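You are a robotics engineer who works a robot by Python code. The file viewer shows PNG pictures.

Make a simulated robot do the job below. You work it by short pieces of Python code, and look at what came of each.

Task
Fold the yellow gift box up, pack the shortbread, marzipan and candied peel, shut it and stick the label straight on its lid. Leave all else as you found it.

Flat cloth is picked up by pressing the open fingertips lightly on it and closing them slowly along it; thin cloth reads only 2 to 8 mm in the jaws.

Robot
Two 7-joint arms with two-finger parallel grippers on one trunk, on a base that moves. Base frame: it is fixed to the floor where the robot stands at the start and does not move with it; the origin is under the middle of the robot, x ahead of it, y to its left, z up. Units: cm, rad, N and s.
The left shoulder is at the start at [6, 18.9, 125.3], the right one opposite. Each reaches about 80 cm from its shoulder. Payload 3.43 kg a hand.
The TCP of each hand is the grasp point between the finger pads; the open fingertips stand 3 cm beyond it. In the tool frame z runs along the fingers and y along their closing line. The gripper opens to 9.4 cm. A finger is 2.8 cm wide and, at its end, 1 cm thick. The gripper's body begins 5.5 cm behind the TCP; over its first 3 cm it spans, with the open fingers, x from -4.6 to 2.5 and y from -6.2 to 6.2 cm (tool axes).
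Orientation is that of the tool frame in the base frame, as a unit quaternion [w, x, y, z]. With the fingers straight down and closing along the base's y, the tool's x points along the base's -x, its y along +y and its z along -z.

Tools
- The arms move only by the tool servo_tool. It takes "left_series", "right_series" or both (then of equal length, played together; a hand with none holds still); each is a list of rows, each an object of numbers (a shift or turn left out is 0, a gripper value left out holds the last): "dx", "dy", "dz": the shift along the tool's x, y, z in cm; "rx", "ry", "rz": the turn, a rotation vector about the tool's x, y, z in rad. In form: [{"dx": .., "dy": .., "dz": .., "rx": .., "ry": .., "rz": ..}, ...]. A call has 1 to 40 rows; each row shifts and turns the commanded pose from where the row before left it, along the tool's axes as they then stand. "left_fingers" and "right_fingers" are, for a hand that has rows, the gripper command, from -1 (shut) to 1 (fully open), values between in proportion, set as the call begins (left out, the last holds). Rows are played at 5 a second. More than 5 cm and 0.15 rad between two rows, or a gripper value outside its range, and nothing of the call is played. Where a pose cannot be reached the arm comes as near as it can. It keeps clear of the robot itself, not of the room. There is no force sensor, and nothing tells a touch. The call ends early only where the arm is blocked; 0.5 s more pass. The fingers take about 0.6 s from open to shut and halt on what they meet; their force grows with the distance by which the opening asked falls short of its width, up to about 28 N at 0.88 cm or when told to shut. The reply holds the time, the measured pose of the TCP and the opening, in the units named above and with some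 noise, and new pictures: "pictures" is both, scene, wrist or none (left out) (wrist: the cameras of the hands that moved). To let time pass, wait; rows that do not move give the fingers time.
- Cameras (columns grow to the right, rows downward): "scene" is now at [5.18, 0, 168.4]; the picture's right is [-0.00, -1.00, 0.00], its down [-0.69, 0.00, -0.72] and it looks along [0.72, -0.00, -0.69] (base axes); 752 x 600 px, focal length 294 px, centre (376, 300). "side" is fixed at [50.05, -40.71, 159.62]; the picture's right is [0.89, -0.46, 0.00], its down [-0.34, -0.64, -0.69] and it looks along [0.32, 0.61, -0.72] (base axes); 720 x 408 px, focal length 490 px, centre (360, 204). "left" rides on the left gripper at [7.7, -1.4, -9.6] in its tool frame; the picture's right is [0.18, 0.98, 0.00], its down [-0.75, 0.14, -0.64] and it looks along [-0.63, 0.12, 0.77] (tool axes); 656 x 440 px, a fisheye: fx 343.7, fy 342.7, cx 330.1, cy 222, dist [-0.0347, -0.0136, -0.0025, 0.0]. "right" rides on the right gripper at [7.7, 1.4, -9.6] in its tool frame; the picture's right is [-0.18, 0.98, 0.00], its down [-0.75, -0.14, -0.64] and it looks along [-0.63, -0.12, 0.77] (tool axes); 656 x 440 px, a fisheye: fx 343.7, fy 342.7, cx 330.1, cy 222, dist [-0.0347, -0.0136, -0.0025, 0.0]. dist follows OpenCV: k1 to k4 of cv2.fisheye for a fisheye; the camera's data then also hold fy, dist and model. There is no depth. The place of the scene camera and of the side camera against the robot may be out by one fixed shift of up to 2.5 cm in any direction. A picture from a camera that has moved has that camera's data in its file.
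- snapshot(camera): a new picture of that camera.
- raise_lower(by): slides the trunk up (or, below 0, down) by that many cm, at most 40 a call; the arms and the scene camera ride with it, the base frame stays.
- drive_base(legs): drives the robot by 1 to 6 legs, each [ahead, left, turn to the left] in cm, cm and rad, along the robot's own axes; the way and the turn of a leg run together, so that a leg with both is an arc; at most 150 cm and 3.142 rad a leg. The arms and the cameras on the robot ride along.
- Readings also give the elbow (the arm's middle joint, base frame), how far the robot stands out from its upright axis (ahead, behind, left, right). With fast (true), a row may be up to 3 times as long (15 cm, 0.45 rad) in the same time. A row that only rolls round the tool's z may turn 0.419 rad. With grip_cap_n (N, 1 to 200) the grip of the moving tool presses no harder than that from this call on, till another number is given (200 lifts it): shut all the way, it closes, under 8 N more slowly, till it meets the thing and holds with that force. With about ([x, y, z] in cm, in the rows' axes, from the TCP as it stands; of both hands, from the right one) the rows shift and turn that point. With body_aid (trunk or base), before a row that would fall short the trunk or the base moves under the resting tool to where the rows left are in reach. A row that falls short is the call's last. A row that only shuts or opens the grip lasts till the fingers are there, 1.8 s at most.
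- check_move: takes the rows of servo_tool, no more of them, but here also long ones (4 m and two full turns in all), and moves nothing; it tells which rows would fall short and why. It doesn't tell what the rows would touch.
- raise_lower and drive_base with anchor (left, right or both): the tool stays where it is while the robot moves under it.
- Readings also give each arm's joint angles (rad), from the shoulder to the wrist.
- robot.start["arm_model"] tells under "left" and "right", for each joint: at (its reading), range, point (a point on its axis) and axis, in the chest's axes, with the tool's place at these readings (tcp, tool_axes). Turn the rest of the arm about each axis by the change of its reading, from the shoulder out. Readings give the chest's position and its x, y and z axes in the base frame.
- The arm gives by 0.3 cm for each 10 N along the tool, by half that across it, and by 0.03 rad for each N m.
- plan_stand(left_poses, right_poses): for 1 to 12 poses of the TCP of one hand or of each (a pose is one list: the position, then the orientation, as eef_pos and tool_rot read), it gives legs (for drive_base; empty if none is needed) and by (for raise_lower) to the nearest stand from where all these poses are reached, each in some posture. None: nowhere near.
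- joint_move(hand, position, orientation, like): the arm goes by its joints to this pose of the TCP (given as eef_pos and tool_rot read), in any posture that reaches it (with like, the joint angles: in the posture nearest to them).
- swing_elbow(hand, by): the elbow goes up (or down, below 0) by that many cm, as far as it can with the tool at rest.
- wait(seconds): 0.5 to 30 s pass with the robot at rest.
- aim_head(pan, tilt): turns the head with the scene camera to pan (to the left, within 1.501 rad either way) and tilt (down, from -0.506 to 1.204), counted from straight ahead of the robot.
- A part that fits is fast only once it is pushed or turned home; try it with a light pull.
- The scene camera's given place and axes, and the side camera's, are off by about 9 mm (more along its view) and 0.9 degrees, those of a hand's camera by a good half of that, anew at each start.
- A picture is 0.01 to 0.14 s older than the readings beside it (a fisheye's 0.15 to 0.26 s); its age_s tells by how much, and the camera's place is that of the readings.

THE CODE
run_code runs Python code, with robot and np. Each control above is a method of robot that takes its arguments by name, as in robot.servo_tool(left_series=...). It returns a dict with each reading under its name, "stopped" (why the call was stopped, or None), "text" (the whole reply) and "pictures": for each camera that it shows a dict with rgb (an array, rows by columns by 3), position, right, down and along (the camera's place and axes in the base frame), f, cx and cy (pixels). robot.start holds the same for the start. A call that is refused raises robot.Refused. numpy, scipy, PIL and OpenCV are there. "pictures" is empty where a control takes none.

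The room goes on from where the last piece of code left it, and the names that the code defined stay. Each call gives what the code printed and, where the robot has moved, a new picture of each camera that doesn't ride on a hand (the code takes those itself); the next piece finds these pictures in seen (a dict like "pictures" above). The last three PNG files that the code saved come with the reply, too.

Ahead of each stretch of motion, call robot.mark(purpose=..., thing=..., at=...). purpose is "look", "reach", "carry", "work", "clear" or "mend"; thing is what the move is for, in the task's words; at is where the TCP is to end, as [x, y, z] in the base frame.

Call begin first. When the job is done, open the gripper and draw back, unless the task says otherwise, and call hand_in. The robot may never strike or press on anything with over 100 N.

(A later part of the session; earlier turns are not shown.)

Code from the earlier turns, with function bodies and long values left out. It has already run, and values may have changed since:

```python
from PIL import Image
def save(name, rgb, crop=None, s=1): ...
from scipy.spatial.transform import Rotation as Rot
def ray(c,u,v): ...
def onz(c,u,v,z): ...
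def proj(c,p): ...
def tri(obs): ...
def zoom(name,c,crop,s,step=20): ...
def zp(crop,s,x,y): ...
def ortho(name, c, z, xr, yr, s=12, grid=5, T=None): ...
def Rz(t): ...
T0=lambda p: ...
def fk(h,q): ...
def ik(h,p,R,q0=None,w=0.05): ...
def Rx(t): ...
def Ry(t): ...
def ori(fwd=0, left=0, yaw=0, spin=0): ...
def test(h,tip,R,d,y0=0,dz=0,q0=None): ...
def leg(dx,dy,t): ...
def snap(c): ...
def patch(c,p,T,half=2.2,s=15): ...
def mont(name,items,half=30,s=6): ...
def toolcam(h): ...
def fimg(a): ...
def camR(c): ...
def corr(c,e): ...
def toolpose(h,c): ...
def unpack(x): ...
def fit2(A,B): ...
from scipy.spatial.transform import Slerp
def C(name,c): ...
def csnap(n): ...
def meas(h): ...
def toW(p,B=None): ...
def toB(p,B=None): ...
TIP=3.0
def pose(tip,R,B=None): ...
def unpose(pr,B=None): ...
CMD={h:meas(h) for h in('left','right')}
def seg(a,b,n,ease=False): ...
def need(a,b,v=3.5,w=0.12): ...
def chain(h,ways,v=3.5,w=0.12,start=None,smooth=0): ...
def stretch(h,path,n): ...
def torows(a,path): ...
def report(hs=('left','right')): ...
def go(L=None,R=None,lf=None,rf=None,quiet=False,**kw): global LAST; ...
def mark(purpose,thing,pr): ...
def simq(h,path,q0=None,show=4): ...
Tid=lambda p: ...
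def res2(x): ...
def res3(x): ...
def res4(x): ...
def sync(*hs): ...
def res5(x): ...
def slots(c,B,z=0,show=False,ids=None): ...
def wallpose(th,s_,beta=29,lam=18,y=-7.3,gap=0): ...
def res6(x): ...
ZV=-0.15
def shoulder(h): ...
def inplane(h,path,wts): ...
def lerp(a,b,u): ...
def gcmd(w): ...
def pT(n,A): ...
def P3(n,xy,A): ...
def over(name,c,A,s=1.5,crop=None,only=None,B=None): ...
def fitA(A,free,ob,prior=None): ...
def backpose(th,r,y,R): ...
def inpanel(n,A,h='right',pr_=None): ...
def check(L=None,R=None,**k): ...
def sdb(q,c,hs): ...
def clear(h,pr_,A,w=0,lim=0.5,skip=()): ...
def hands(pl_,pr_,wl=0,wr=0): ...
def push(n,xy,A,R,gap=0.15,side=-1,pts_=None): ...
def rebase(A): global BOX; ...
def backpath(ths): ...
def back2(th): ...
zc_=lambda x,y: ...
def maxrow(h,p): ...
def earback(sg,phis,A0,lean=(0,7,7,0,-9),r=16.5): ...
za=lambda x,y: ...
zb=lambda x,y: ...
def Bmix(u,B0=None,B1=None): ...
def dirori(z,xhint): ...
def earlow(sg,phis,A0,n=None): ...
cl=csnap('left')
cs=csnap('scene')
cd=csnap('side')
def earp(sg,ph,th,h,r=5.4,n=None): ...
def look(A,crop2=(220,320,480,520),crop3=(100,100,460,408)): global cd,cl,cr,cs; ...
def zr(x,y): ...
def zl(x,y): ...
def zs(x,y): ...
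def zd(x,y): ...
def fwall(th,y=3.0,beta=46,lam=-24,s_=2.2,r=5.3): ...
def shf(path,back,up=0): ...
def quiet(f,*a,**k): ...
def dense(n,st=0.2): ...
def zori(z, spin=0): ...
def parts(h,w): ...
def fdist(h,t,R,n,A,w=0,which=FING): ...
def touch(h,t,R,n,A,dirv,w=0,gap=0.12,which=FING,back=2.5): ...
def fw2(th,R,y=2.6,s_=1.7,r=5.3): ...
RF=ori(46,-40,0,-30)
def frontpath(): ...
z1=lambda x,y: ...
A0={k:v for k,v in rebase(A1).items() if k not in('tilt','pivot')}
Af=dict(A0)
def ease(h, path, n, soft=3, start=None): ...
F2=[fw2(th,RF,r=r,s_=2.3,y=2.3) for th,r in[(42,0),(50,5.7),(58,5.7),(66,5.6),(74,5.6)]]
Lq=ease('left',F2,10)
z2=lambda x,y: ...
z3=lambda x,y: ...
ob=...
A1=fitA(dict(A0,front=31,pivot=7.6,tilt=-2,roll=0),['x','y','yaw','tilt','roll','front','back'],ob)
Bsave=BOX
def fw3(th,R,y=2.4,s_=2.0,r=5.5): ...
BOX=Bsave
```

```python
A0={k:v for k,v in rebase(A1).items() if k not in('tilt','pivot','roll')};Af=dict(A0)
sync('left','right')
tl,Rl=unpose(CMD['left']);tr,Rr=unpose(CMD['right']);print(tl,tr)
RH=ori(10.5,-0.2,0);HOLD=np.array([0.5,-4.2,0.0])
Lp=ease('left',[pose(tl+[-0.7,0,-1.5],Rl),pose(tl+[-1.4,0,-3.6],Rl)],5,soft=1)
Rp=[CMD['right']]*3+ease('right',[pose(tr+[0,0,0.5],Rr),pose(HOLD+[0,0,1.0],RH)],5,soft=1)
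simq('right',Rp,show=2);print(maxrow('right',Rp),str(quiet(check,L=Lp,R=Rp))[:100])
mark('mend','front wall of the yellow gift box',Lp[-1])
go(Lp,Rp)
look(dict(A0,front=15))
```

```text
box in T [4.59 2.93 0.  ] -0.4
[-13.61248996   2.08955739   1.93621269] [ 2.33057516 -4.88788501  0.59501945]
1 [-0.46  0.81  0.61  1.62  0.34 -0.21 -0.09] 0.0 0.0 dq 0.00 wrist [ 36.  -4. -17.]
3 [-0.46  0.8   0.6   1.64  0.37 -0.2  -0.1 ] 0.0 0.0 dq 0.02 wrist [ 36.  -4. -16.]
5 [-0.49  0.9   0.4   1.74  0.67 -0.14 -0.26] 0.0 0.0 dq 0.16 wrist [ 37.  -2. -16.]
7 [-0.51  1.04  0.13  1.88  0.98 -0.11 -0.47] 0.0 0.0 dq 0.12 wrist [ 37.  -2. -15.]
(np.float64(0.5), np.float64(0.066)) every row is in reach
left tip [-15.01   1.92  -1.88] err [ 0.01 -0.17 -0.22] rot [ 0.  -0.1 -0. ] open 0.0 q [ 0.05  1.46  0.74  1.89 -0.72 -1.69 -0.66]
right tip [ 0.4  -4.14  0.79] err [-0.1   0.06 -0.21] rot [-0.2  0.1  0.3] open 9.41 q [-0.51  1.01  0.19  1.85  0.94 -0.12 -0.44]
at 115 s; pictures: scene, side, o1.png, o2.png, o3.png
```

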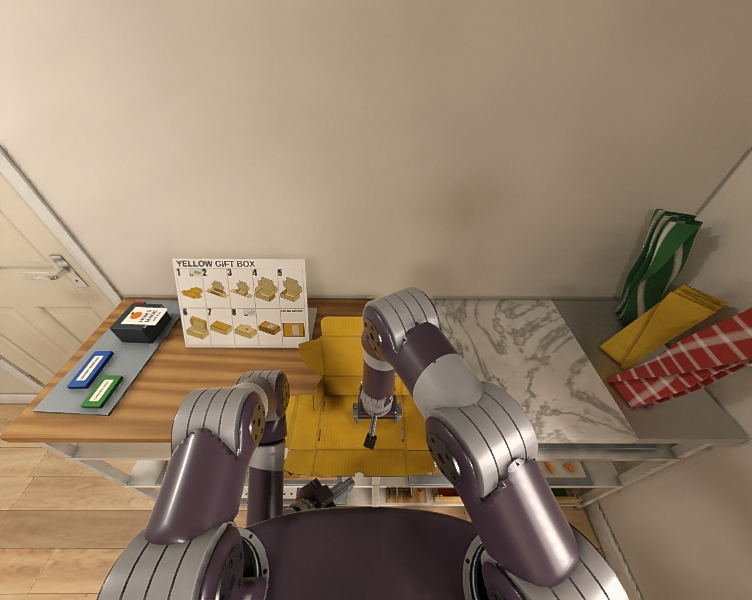

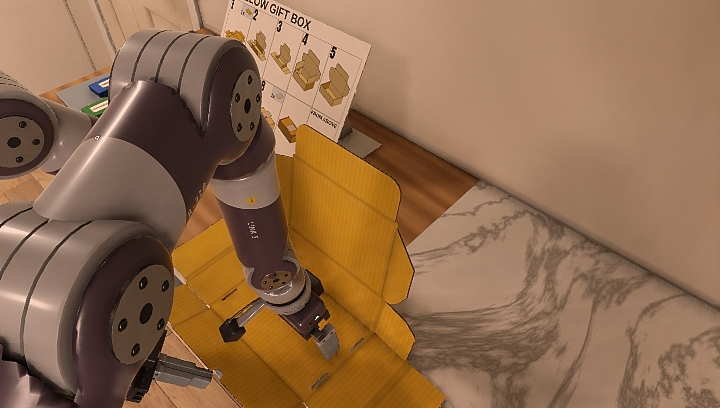

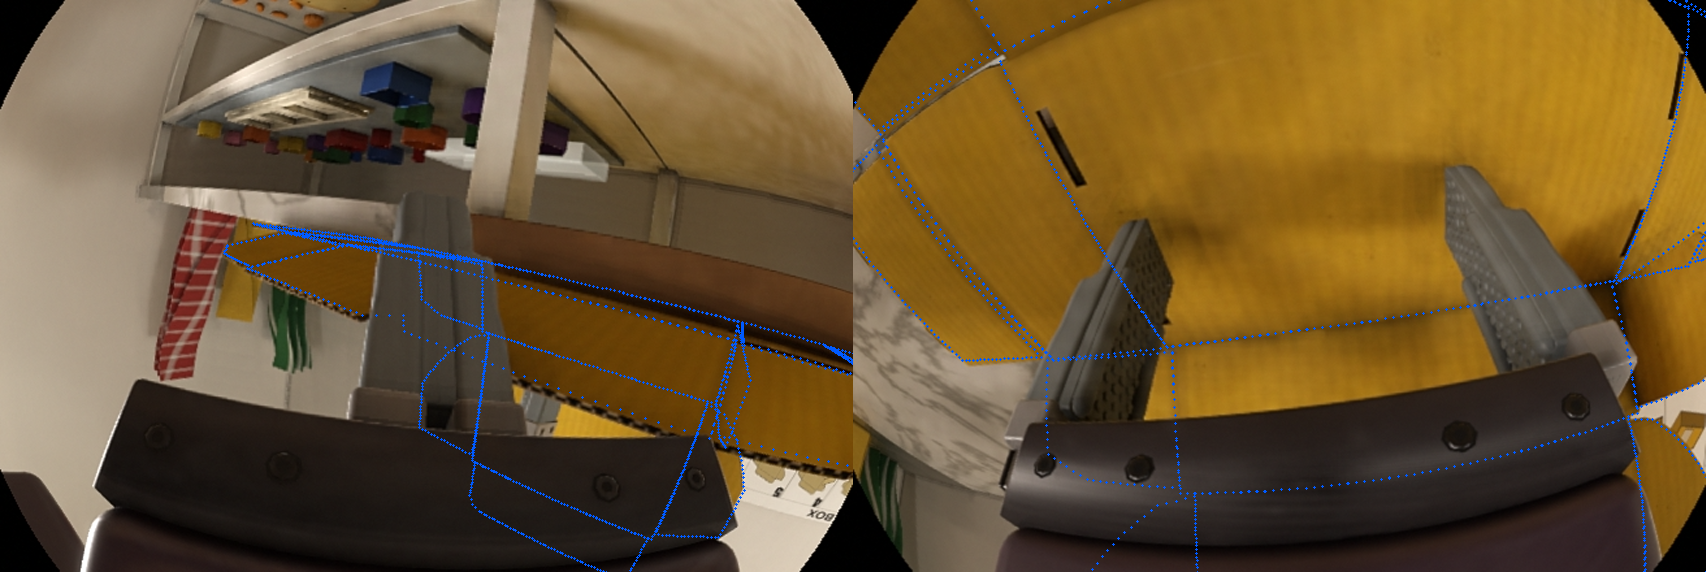

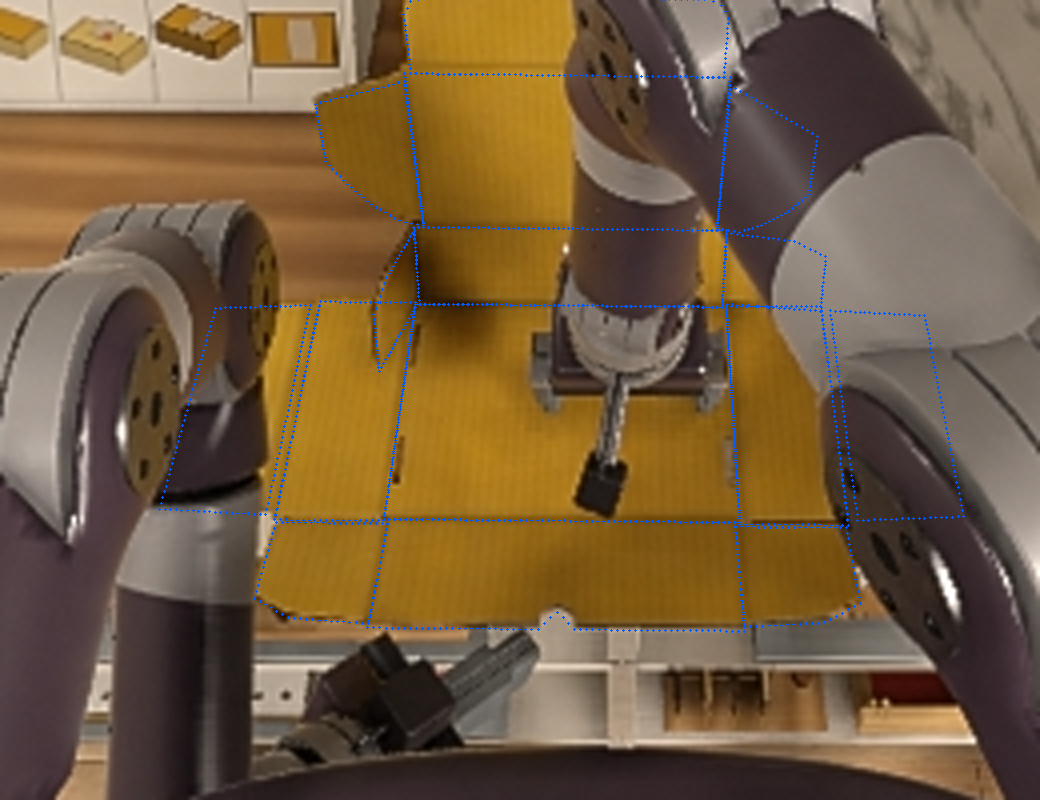

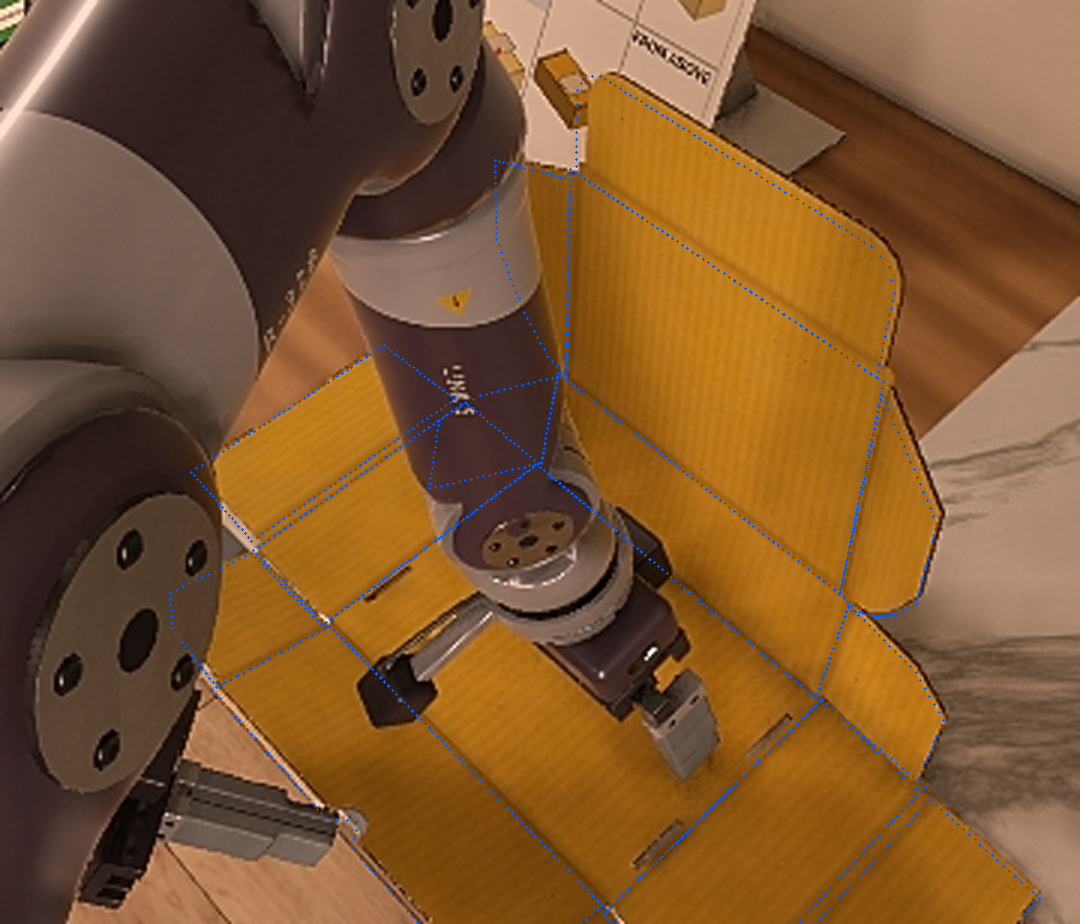

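```python
sync('left','right')
A0=dict(A0,front=17,back=68);Af=dict(A0)
def lift(R,ths=(17,26,35,44,55,70,85,100,115,130,140),y=2.4):
    return [fw3(th,R,y=y,r=np.interp(th,[17,44,100],[5.9,5.7,5.3])) for th in ths]
Fs=lift(RF);pl_=chain('left',Fs,v=0.8);print([unpose(p)[0].round(1).tolist() for p in Fs]);print(len(pl_),quiet(check,L=pl_));simq('left',pl_,show=2)
for beta,lam,spin,y in[(46,-46,-30,2.4),(50,-46,-25,2.4),(50,-46,-25,4),(55,-46,12,2.4),(48,-50,15,2.4),(52,-48,-30,3.5)]:
    R=ori(beta,lam,0,spin);Fs=lift(R,y=y);pl_=chain('left',Fs,v=0.8)
    bad=[(th,c) for th,p in zip((17,26,35,44,55,70,85,100,115,130,140),Fs) for c in clear('left',p,dict(Af,front=th),0,0.8) if c[:3] not in('tip','mid')]
    print(beta,lam,spin,y,len(pl_),bad,str(quiet(check,L=pl_))[:130])
```

```text
[[-14.1, 2.4, -1.3], [-14.0, 2.4, 0.0], [-13.7, 2.4, 1.2], [-13.2, 2.4, 2.3], [-12.2, 2.4, 3.5], [-10.9, 2.4, 4.5], [-9.4, 2.4, 5.1], [-7.7, 2.4, 5.2], [-6.0, 2.4, 5.0], [-4.9, 2.4, 4.5], [-4.2, 2.4, 4.0]]
26 every row is in reach
1 [ 0.16  1.41  0.72  1.91 -0.81 -1.59 -0.71] 0.0 0.0 dq 0.05 wrist [ 14.  20. -28.]
3 [ 0.16  1.37  0.73  1.96 -0.81 -1.6  -0.71] 0.0 0.0 dq 0.02 wrist [ 14.  20. -27.]
5 [ 0.15  1.33  0.73  2.   -0.8  -1.6  -0.71] 0.0 0.0 dq 0.02 wrist [ 14.  20. -26.]
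7 [ 0.14  1.29  0.72  2.04 -0.8  -1.6  -0.7 ] 0.0 0.0 dq 0.02 wrist [ 15.  20. -25.]
9 [ 0.13  1.23  0.7   2.08 -0.79 -1.59 -0.67] 0.0 0.0 dq 0.03 wrist [ 16.  20. -24.]
11 [ 0.12  1.2   0.69  2.11 -0.78 -1.57 -0.64] 0.0 0.0 dq 0.02 wrist [ 17.  20. -23.]
13 [ 0.11  1.17  0.67  2.12 -0.77 -1.55 -0.61] 0.0 0.0 dq 0.02 wrist [ 18.  20. -22.]
15 [ 0.1   1.14  0.64  2.13 -0.77 -1.53 -0.58] 0.0 0.0 dq 0.02 wrist [ 19.  20. -22.]
17 [ 0.09  1.13  0.62  2.13 -0.77 -1.5  -0.55] 0.0 0.0 dq 0.02 wrist [ 20.  20. -22.]
19 [ 0.08  1.12  0.59  2.12 -0.76 -1.47 -0.51] 0.0 0.0 dq 0.02 wrist [ 21.  20. -22.]
21 [ 0.08  1.12  0.57  2.1  -0.76 -1.45 -0.48] 0.0 0.0 dq 0.02 wrist [ 22.  20. -22.]
23 [ 0.07  1.13  0.55  2.07 -0.76 -1.42 -0.45] 0.0 0.0 dq 0.02 wrist [ 23.  20. -22.]
25 [ 0.07  1.14  0.53  2.05 -0.76 -1.4  -0.43] 0.0 0.0 dq 0.01 wrist [ 24.  20. -23.]
46 -46 -30 2.4 25 [(17, 'body/front 0.4'), (17, 'body/efL 0.2'), (26, 'body/front 0.7'), (26, 'body/efL 0.6')] every row is in reach
50 -46 -25 2.4 26 [(17, 'body/front 0.6'), (17, 'body/efL 0.5')] every row is in reach
50 -46 -25 4 27 [(17, 'body/efL 0.6')] every row is in reach
55 -46 12 2.4 28 [(17, 'body/efL 0.5'), (26, 'body/efL 0.6')] every row is in reach
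48 -50 15 2.4 27 [(17, 'body/front 0.4'), (17, 'body/efL 0.5'), (26, 'body/front 0.6'), (26, 'body/efL 0.5'), (35, 'body/front 0.8'), (35, 'body/efL 0.5'), (44, 'body/efL 0.6'), (55, 'body/efL 0.7')] every row is in reach
52 -48 -30 3.5 26 [(17, 'body/efL 0.3'), (26, 'body/efL 0.6')] every row is in reach
at 115 s; pictures: scene, side
```

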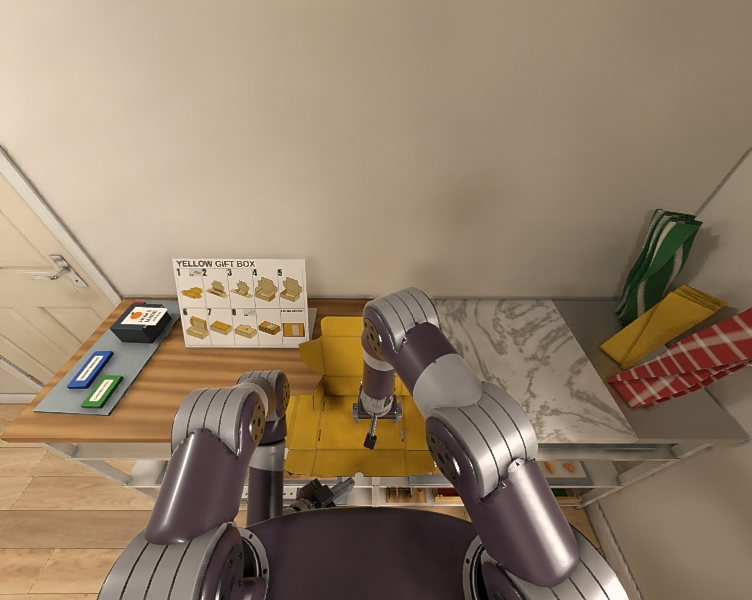

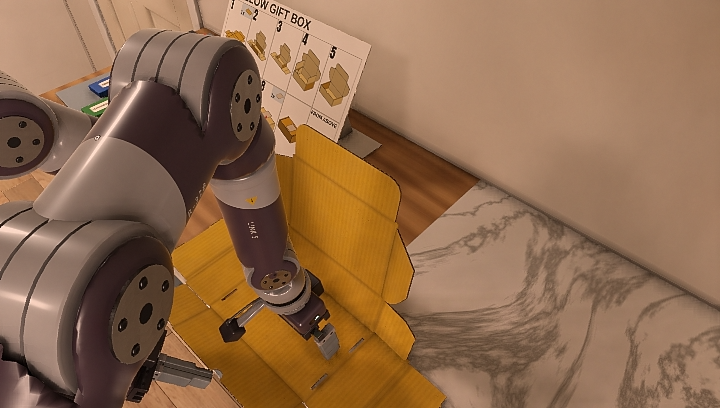

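```python
def margin(p,dirv,mx=12):
    base=chain('left',[p],v=1.5);dirv=Rz(BOX['t'])@np.array(dirv,float)
    for d in np.arange(0,mx,1.0):
        c=str(quiet(check,L=base+chain('left',[(p[0]+d*dirv,p[1])],start=p,v=1)))
        if 'every' not in c: return d,c[:110]
    return mx,''
for nm,p in[('stop',pose([-13.6,2.1,2.3],RF)),('th55',pose([-12.2,2.4,3.5],RF)),('new44',pose([-13.2,4,2.3],ori(50,-46,0,-25)))]:
    for dv in([-1,0,0],[0,0,1],[0,-1,0]): print(nm,dv,margin(p,dv))
```

```text
stop [-1, 0, 0] (np.float64(9.0), "left hand would fall short: row 12 (row 12: the arm can't take that pose from this posture; short by 0.8 cm an")
stop [0, 0, 1] (np.float64(2.0), "left hand would fall short: row 4, 5 (row 4: the arm would meet the robot's body; short by 0.5 cm and 0.0 rad;")
stop [0, -1, 0] (np.float64(6.0), 'left hand would fall short: row 9 (row 9: the arm would meet the other arm; short by 1.0 cm and 0.0 rad; the l')
th55 [-1, 0, 0] (np.float64(2.0), "left hand would fall short: row 6 (row 6: the arm would meet the robot's body; short by 0.6 cm and 0.0 rad; th")
th55 [0, 0, 1] (np.float64(1.0), "left hand would fall short: row 6 (row 6: the arm would meet the robot's body; short by 0.8 cm and 0.0 rad; th")
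th55 [0, -1, 0] (np.float64(6.0), 'left hand would fall short: row 11 (row 11: the arm would meet the other arm; short by 0.9 cm and 0.0 rad; the')
new44 [-1, 0, 0] (12, '')
new44 [0, 0, 1] (np.float64(5.0), "left hand would fall short: row 9 (row 9: the arm would meet the robot's body; short by 1.0 cm and 0.0 rad; th")
new44 [0, -1, 0] (12, '')
at 115 s; pictures: scene, side
```

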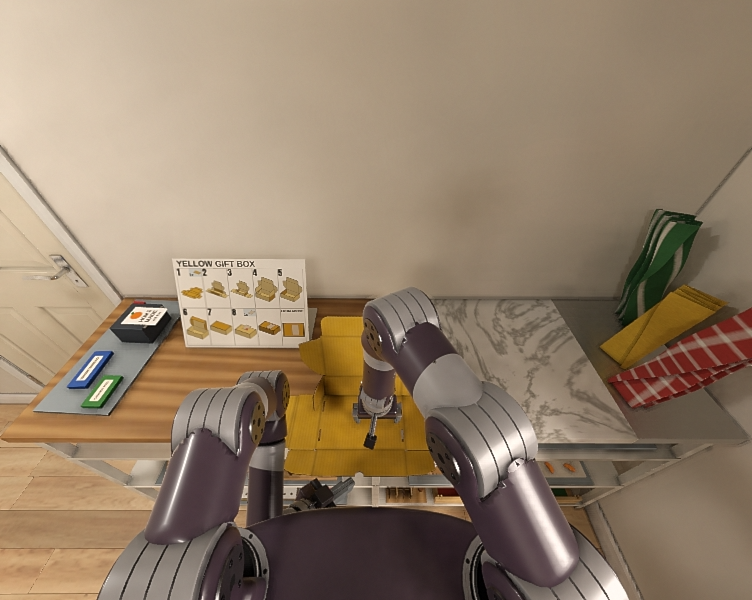

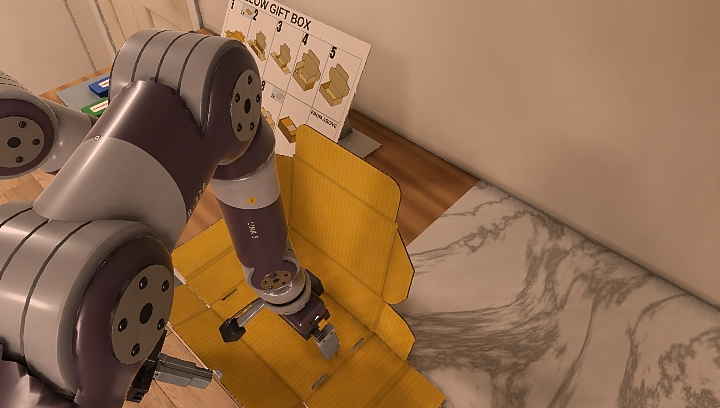

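```python
RF=ori(52,-46,0,-25)
ths=(17,26,35,44,55,70,85)
Fs=[fw3(th,RF,y=np.interp(th,[44,100],[4,2.6]),r=np.interp(th,[17,44,100],[6.0,5.8,5.4])) for th in ths]
for th,p in zip(ths,Fs): print(th,unpose(p)[0].round(1),clear('left',p,dict(Af,front=th),0,0.8),margin(p,[0,0,1],5)[0] if th>50 else '')
t0=unpose(Fs[0])[0]
La=ease('left',[pose(t0+[-0.3,0,-0.7],RF)],4,soft=1)
print([clear('left',p,dict(Af,front=17),0,0.3) for p in La])
Lq=ease('left',Fs,16,soft=2,start=La[-1]);print(maxrow('left',La+Lq),str(quiet(check,L=La+Lq))[:100])
Rp=chain('right',[pose(HOLD+[0,0,0.3],RH)+(1,),pose(HOLD+[0.05,0,-0.5],RH)+(3,)])
```

```text
17 [-14.1   4.   -0.9] ['tip+/front 0.7', 'mid+/front 0.1', 'body/efL 0.8'] 
26 [-14.    4.    0.3] ['tip+/front 0.5', 'mid+/front 0.1'] 
35 [-13.6   4.    1.4] ['tip+/front 0.5', 'mid+/front 0.1'] 
44 [-13.1   4.    2.5] ['tip+/front 0.4', 'mid+/front 0.1'] 
55 [-12.2   3.7   3.6] ['tip+/front 0.1', 'mid+/front 0.2', 'tip-/front 0.6'] 4.0
70 [-11.    3.4   4.6] ['tip+/front 0.1', 'mid+/front 0.5', 'tip-/front 0.8'] 4.0
85 [-9.4  3.   5.2] ['tip+/front 0.1'] 4.0
[[], [], [], []]
(np.float64(0.82), np.float64(0.049)) every row is in reach
at 115 s; pictures: scene, side
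```

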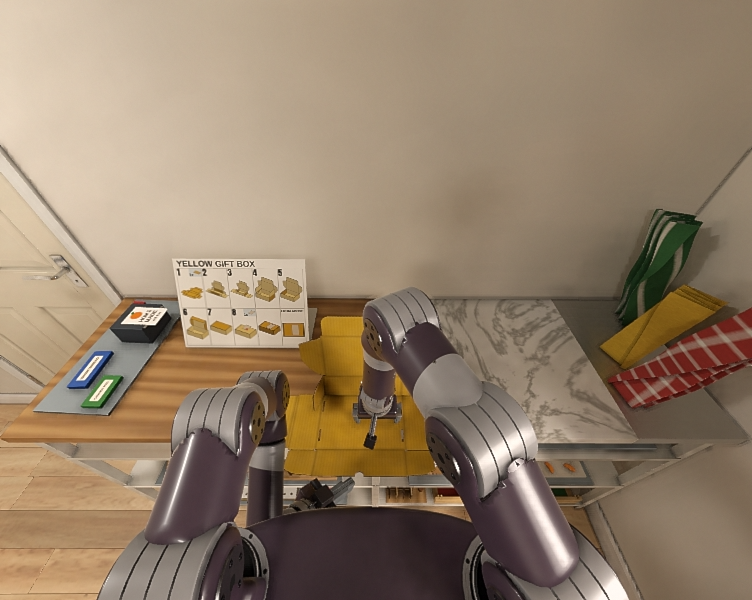

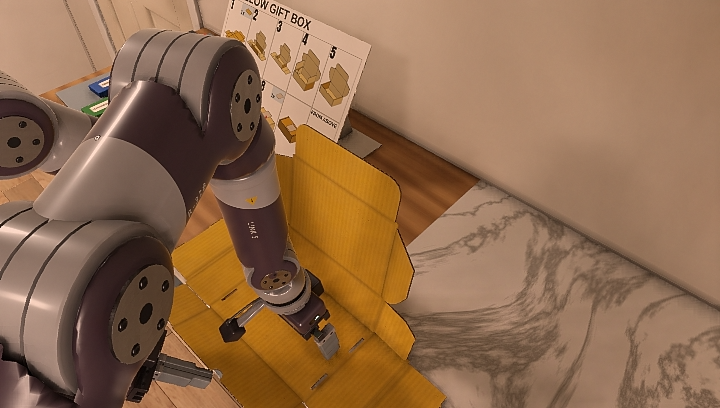

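```python
Fs=[fw3(th,RF,y=np.interp(th,[44,100],[4,2.6]),r=np.interp(th,[55,100],[5.75,5.4])) for th in ths]
t0=unpose(Fs[0])[0]
La=ease('left',[pose(t0+[-0.3,0,-0.6],RF)],4,soft=1)
Lq=ease('left',Fs,16,soft=2,start=La[-1]);print(str(quiet(check,L=La+Lq))[:100])
mark('work','front wall of the yellow gift box',Lq[-1])
go(La+Lq,Rp)
look(dict(A0,front=85))
```

```text
every row is in reach
left tip [-9.58  3.06  5.36] err [-0.22  0.09  0.12] rot [0.2 0.4 0. ] open 0.0 q [ 0.27  1.2   0.65  2.04 -1.   -1.48 -0.61]
right tip [ 0.62 -4.26  0.09] err [ 0.07 -0.06  0.59] rot [0.1 0.1 0.1] open 9.38 q [-0.5   1.02  0.22  1.81  0.91 -0.11 -0.41]
at 119 s; pictures: scene, side, o1.png, o2.png, o3.png
```

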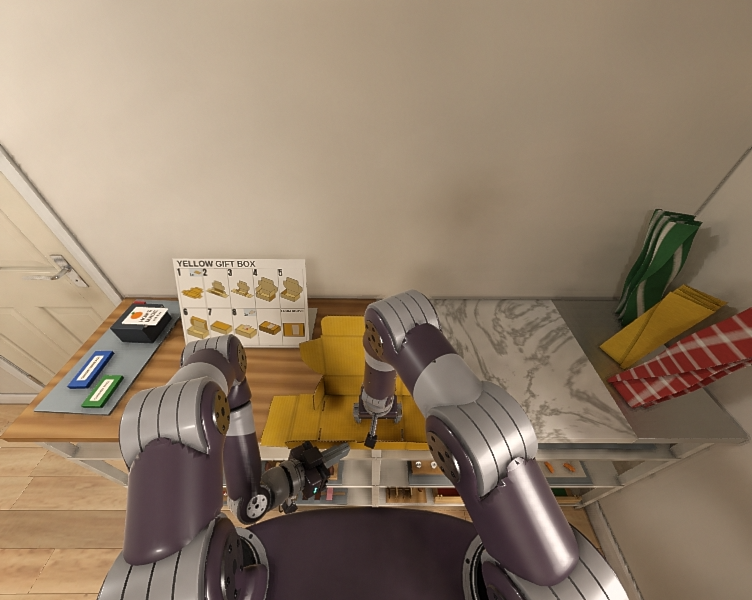

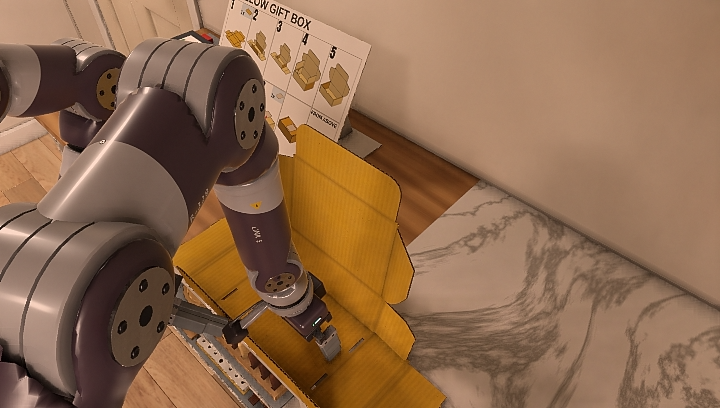

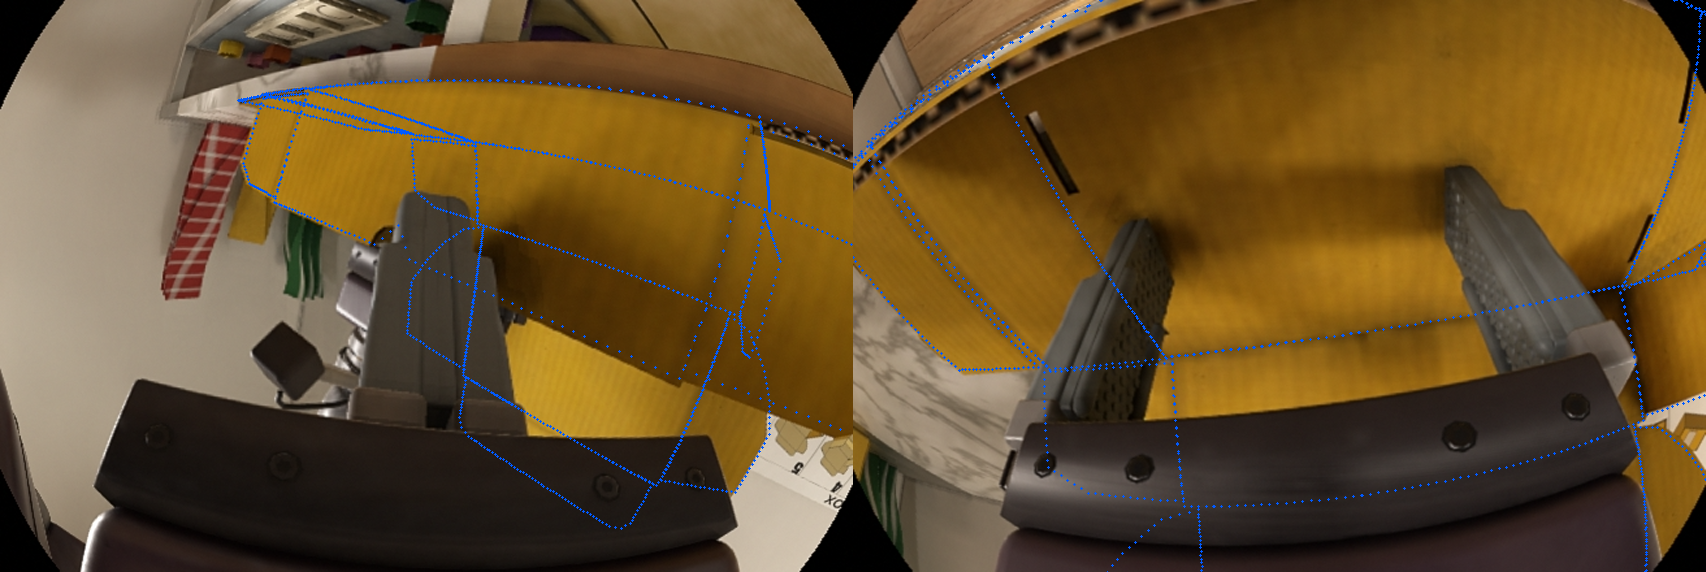

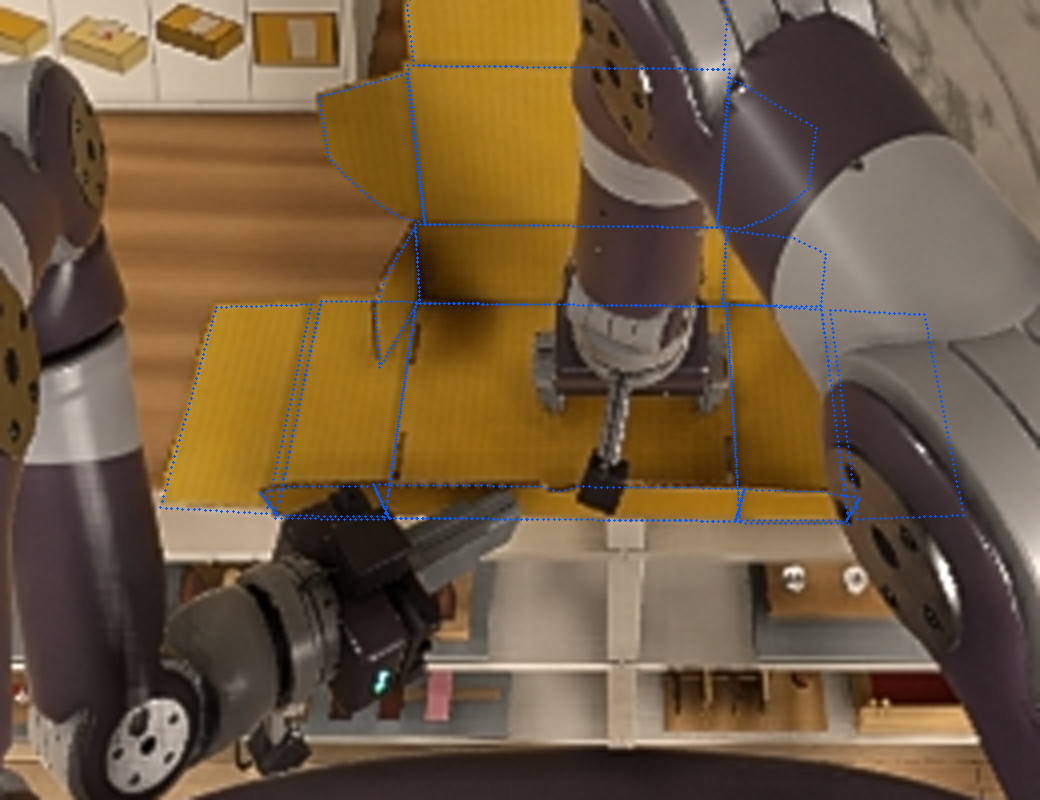

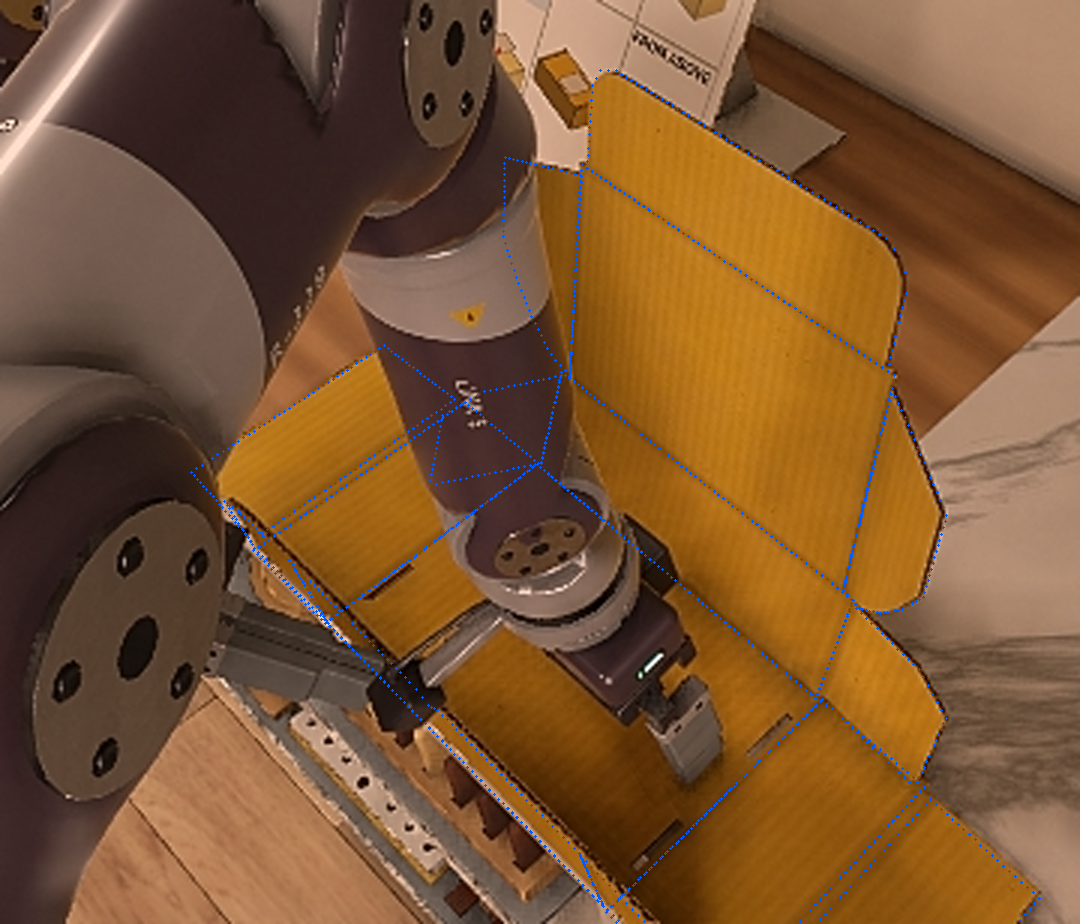

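```python
ths2=(98,111,124,133,139)
F3=[fw3(th,RF,y=2.6,r=np.interp(th,[100,139],[5.35,5.2])) for th in ths2]
for th,p in zip(ths2,F3): print(th,unpose(p)[0].round(1),clear('left',p,dict(Af,front=th),0,0.8),hands(p,CMD['right'],0,9.4),clear('right',meas('right'),dict(Af,front=th),9.4,1,skip=('base',)))
def earf(sg,ph,th,h,r=5.4,A_=None):
    n='efL' if sg>0 else 'efR';A=dict(A_ or A0);A[n]=ph;A['front']=th
    tilt=np.interp(ph,[0,45,100,156],[50,50,56,57]);yaw=np.interp(ph,[-8,20,45,90,156],[32,27,19,4,-14])
    return push(n,(-7.6-h,sg*(11.3+r)),A,ori(0,-sg*tilt,sg*yaw)),A
EF=[earf(1,ph,th,h,r) for ph,th,h,r in[(0,76,2.0,5.5),(15,80,2.0,5.4),(30,82,2.1,5.4),(45,82,2.3,5.4),(60,82,2.5,5.4),(75,81,2.7,5.4),(90,80,2.7,5.4),(104,78,2.6,5.3),(118,76,2.4,5.3),(131,74,2.2,5.3),(143,72,2.0,5.3),(153,70,2.0,5.3)]]
for p,A in EF: print(A['efL'],unpose(p)[0].round(2),clear('left',p,A,0,1.2,skip=('efL',)),hands(p,CMD['right'],0,9.4))
preF=pose([-12.0,16.2,2.2],ori(0,-52,33,-6))
Lo=ease('left',F3,10,soft=1)
Lr=chain('left',[fw3(118,RF,y=2.8,r=5.3)+(1,),fw3(95,RF,y=3.6,r=5.3)+(2,),pose([-11.2,6,4.4],RF)+(2,),pose([-12.3,11,3.3],ori(0,-58,35,-18)),preF],start=Lo[-1],v=2.6,w=.12,smooth=1)
print(len(Lr),maxrow('left',Lo+Lr),[clear('left',p,dict(Af,front=62),0,0.3) for p in Lr[4:]])
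Le=chain('left',[p for p,A in EF],start=Lr[-1],v=1.2,w=.1,smooth=1)
simq('left',Lo+Lr+Le,show=5);print(str(quiet(check,L=Lo+Lr))[:100],str(quiet(check,L=(Lo+Lr+Le)[::2]))[:100])
```

```text
98 [-7.8  2.6  5.3] ['tip+/front 0.1'] (3.4, 'tip+', 'body') []
111 [-6.5  2.6  5.1] ['tip+/front 0.1'] (2.3, 'tip+', 'body') []
124 [-5.5  2.6  4.8] ['tip+/front 0.1', 'tip-/front 0.8'] (1.9, 'tip+', 'body') []
133 [-4.9  2.6  4.4] ['tip+/front 0.1', 'tip-/front 0.7'] (1.5, 'tip+', 'root+') []
139 [-4.5  2.6  4.2] ['tip+/front 0.1', 'tip-/front 0.7'] (1.3, 'tip+', 'root+') ['mid+/front 0.7', 'mid-/front 0.7']
0 [-9.7  16.8   1.39] [] (15.9, 'tip-', 'root+')
15 [-7.99 16.9   1.81] [] (15.1, 'tip-', 'root+')
30 [-6.34 16.63  2.15] [] (14.2, 'tip-', 'root+')
45 [-4.92 15.91  2.55] [] (13.1, 'tip-', 'root+')
60 [-3.76 14.77  2.91] [] (11.8, 'tip-', 'root+')
75 [-3.04 13.33  3.31] [] (10.4, 'tip-', 'root+')
90 [-2.75 11.88  3.45] [] (9.0, 'tip-', 'root+')
104 [-2.93 10.76  3.5 ] [] (7.9, 'tip-', 'root+')
118 [-3.22  9.62  3.41] [] (6.7, 'tip-', 'root+')
131 [-3.72  8.6   3.25] [] (5.7, 'tip-', 'root+')
143 [-4.35  7.73  3.01] [] (5.0, 'tip-', 'root+')
153 [-5.08  7.09  2.9 ] [] (4.6, 'tip-', 'root+')
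17 (np.float64(2.6), np.float64(0.117)) [['tip+/front -0.4', 'mid+/front -0.2', 'tip-/front -0.1'], ['tip+/front -0.2', 'mid+/front -0.0', 'tip-/front 0.2'], ['tip+/front -0.1', 'mid+/front 0.1', 'tip-/front 0.3'], ['tip+/front 0.1', 'mid+/front 0.3'], ['tip+/front 0.2'], [], [], [], [], [], [], [], []]
4 [ 0.2   1.18  0.6   2.01 -0.96 -1.46 -0.5 ] 0.0 0.0 dq 0.02 wrist [ 21.  22. -24.]
9 [ 0.18  1.2   0.55  1.95 -0.95 -1.43 -0.43] 0.0 0.0 dq 0.01 wrist [ 24.  22. -25.]
14 [ 0.51  1.23  0.65  2.01 -1.16 -1.34 -0.66] 0.0 0.0 dq 0.10 wrist [ 17.  25. -25.]
19 [ 0.66  1.25  0.55  2.08 -1.22 -1.2  -0.15] 0.0 0.0 dq 0.11 wrist [ 17.  27. -24.]
24 [ 0.77  1.26  0.42  2.13 -1.3  -1.04  0.46] 0.0 0.0 dq 0.13 wrist [ 18.  30. -24.]
29 [ 0.77  1.24  0.24  2.09 -1.44 -0.85  0.99] 0.0 0.0 dq 0.07 wrist [ 22.  35. -23.]
34 [ 0.63  1.24  0.13  2.   -1.63 -0.84  1.27] 0.0 0.0 dq 0.05 wrist [ 29.  36. -22.]
39 [ 0.49  1.29  0.04  1.88 -1.86 -0.91  1.49] 0.0 0.0 dq 0.04 wrist [ 35.  34. -22.]
44 [ 0.33  1.36 -0.01  1.77 -2.05 -1.    1.6 ] 0.0 0.0 dq 0.04 wrist [ 40.  31. -23.]
46 [ 0.28  1.37 -0.01  1.75 -2.1  -1.01  1.6 ] 0.0 0.0 dq 0.02 wrist [ 41.  29. -24.]
every row is in reach every row is in reach
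at 119 s; pictures: scene, side
```

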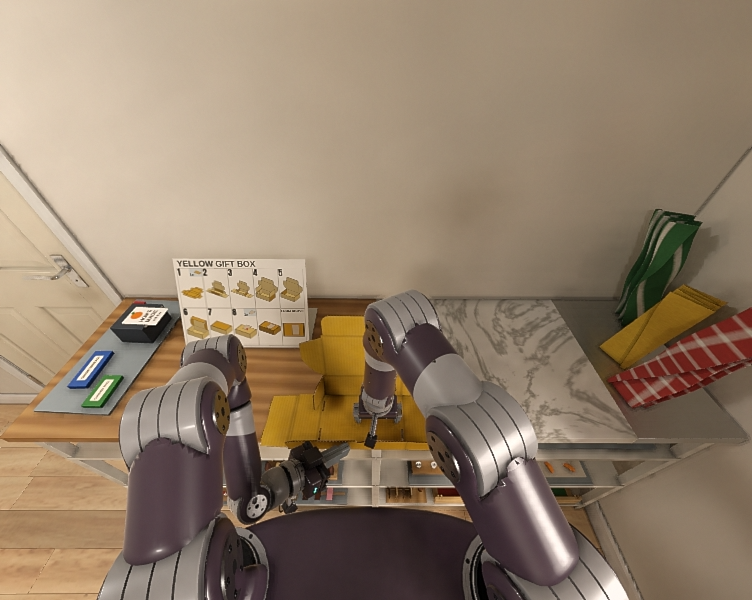

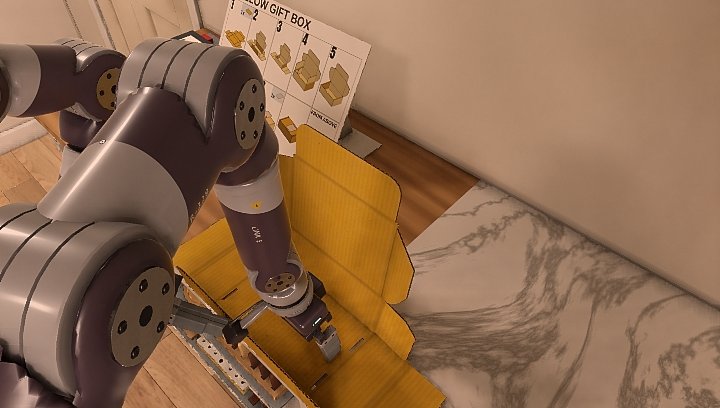

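```python
mark('work','front wall of the yellow gift box',Lo[-1])
r_=go(Lo)
cdm=csnap('side');crm=csnap('right')
if not r_['stopped']:
    mark('reach','front left ear of the yellow gift box',Lr[-1])
    go(Lr)
look(dict(A0,front=75))
Image.fromarray(np.hstack([over(None,cdm,dict(A0,front=139),2.2,(100,148,400,408)),over(None,crm,dict(A0,front=139),1.3)])).save('o4.png')
```

```text
left tip [-4.62  2.68  4.38] err [-0.14  0.08  0.19] rot [ 0.   0.5 -0.1] open 0.0 q [ 0.18  1.2   0.57  1.96 -0.96 -1.42 -0.43]
right tip [ 0.65 -4.37  0.16] err [ 0.1  -0.17  0.66] rot [ 0.2 -0.1 -0.4] open 9.39 q [-0.5   1.02  0.22  1.81  0.91 -0.11 -0.41]
left tip [-11.77  16.35   2.46] err [0.23 0.15 0.26] rot [ 0.1 -0.1  0.1] open 0.0 q [ 0.87  1.22  0.34  2.11 -1.42 -0.87  0.78]
right tip [ 0.65 -4.37  0.16] err [ 0.1  -0.17  0.66] rot [ 0.2  0.  -0.3] open 9.39 q [-0.5   1.02  0.22  1.81  0.91 -0.11 -0.41]
at 126 s; pictures: scene, side, o2.png, o3.png, o4.png
```

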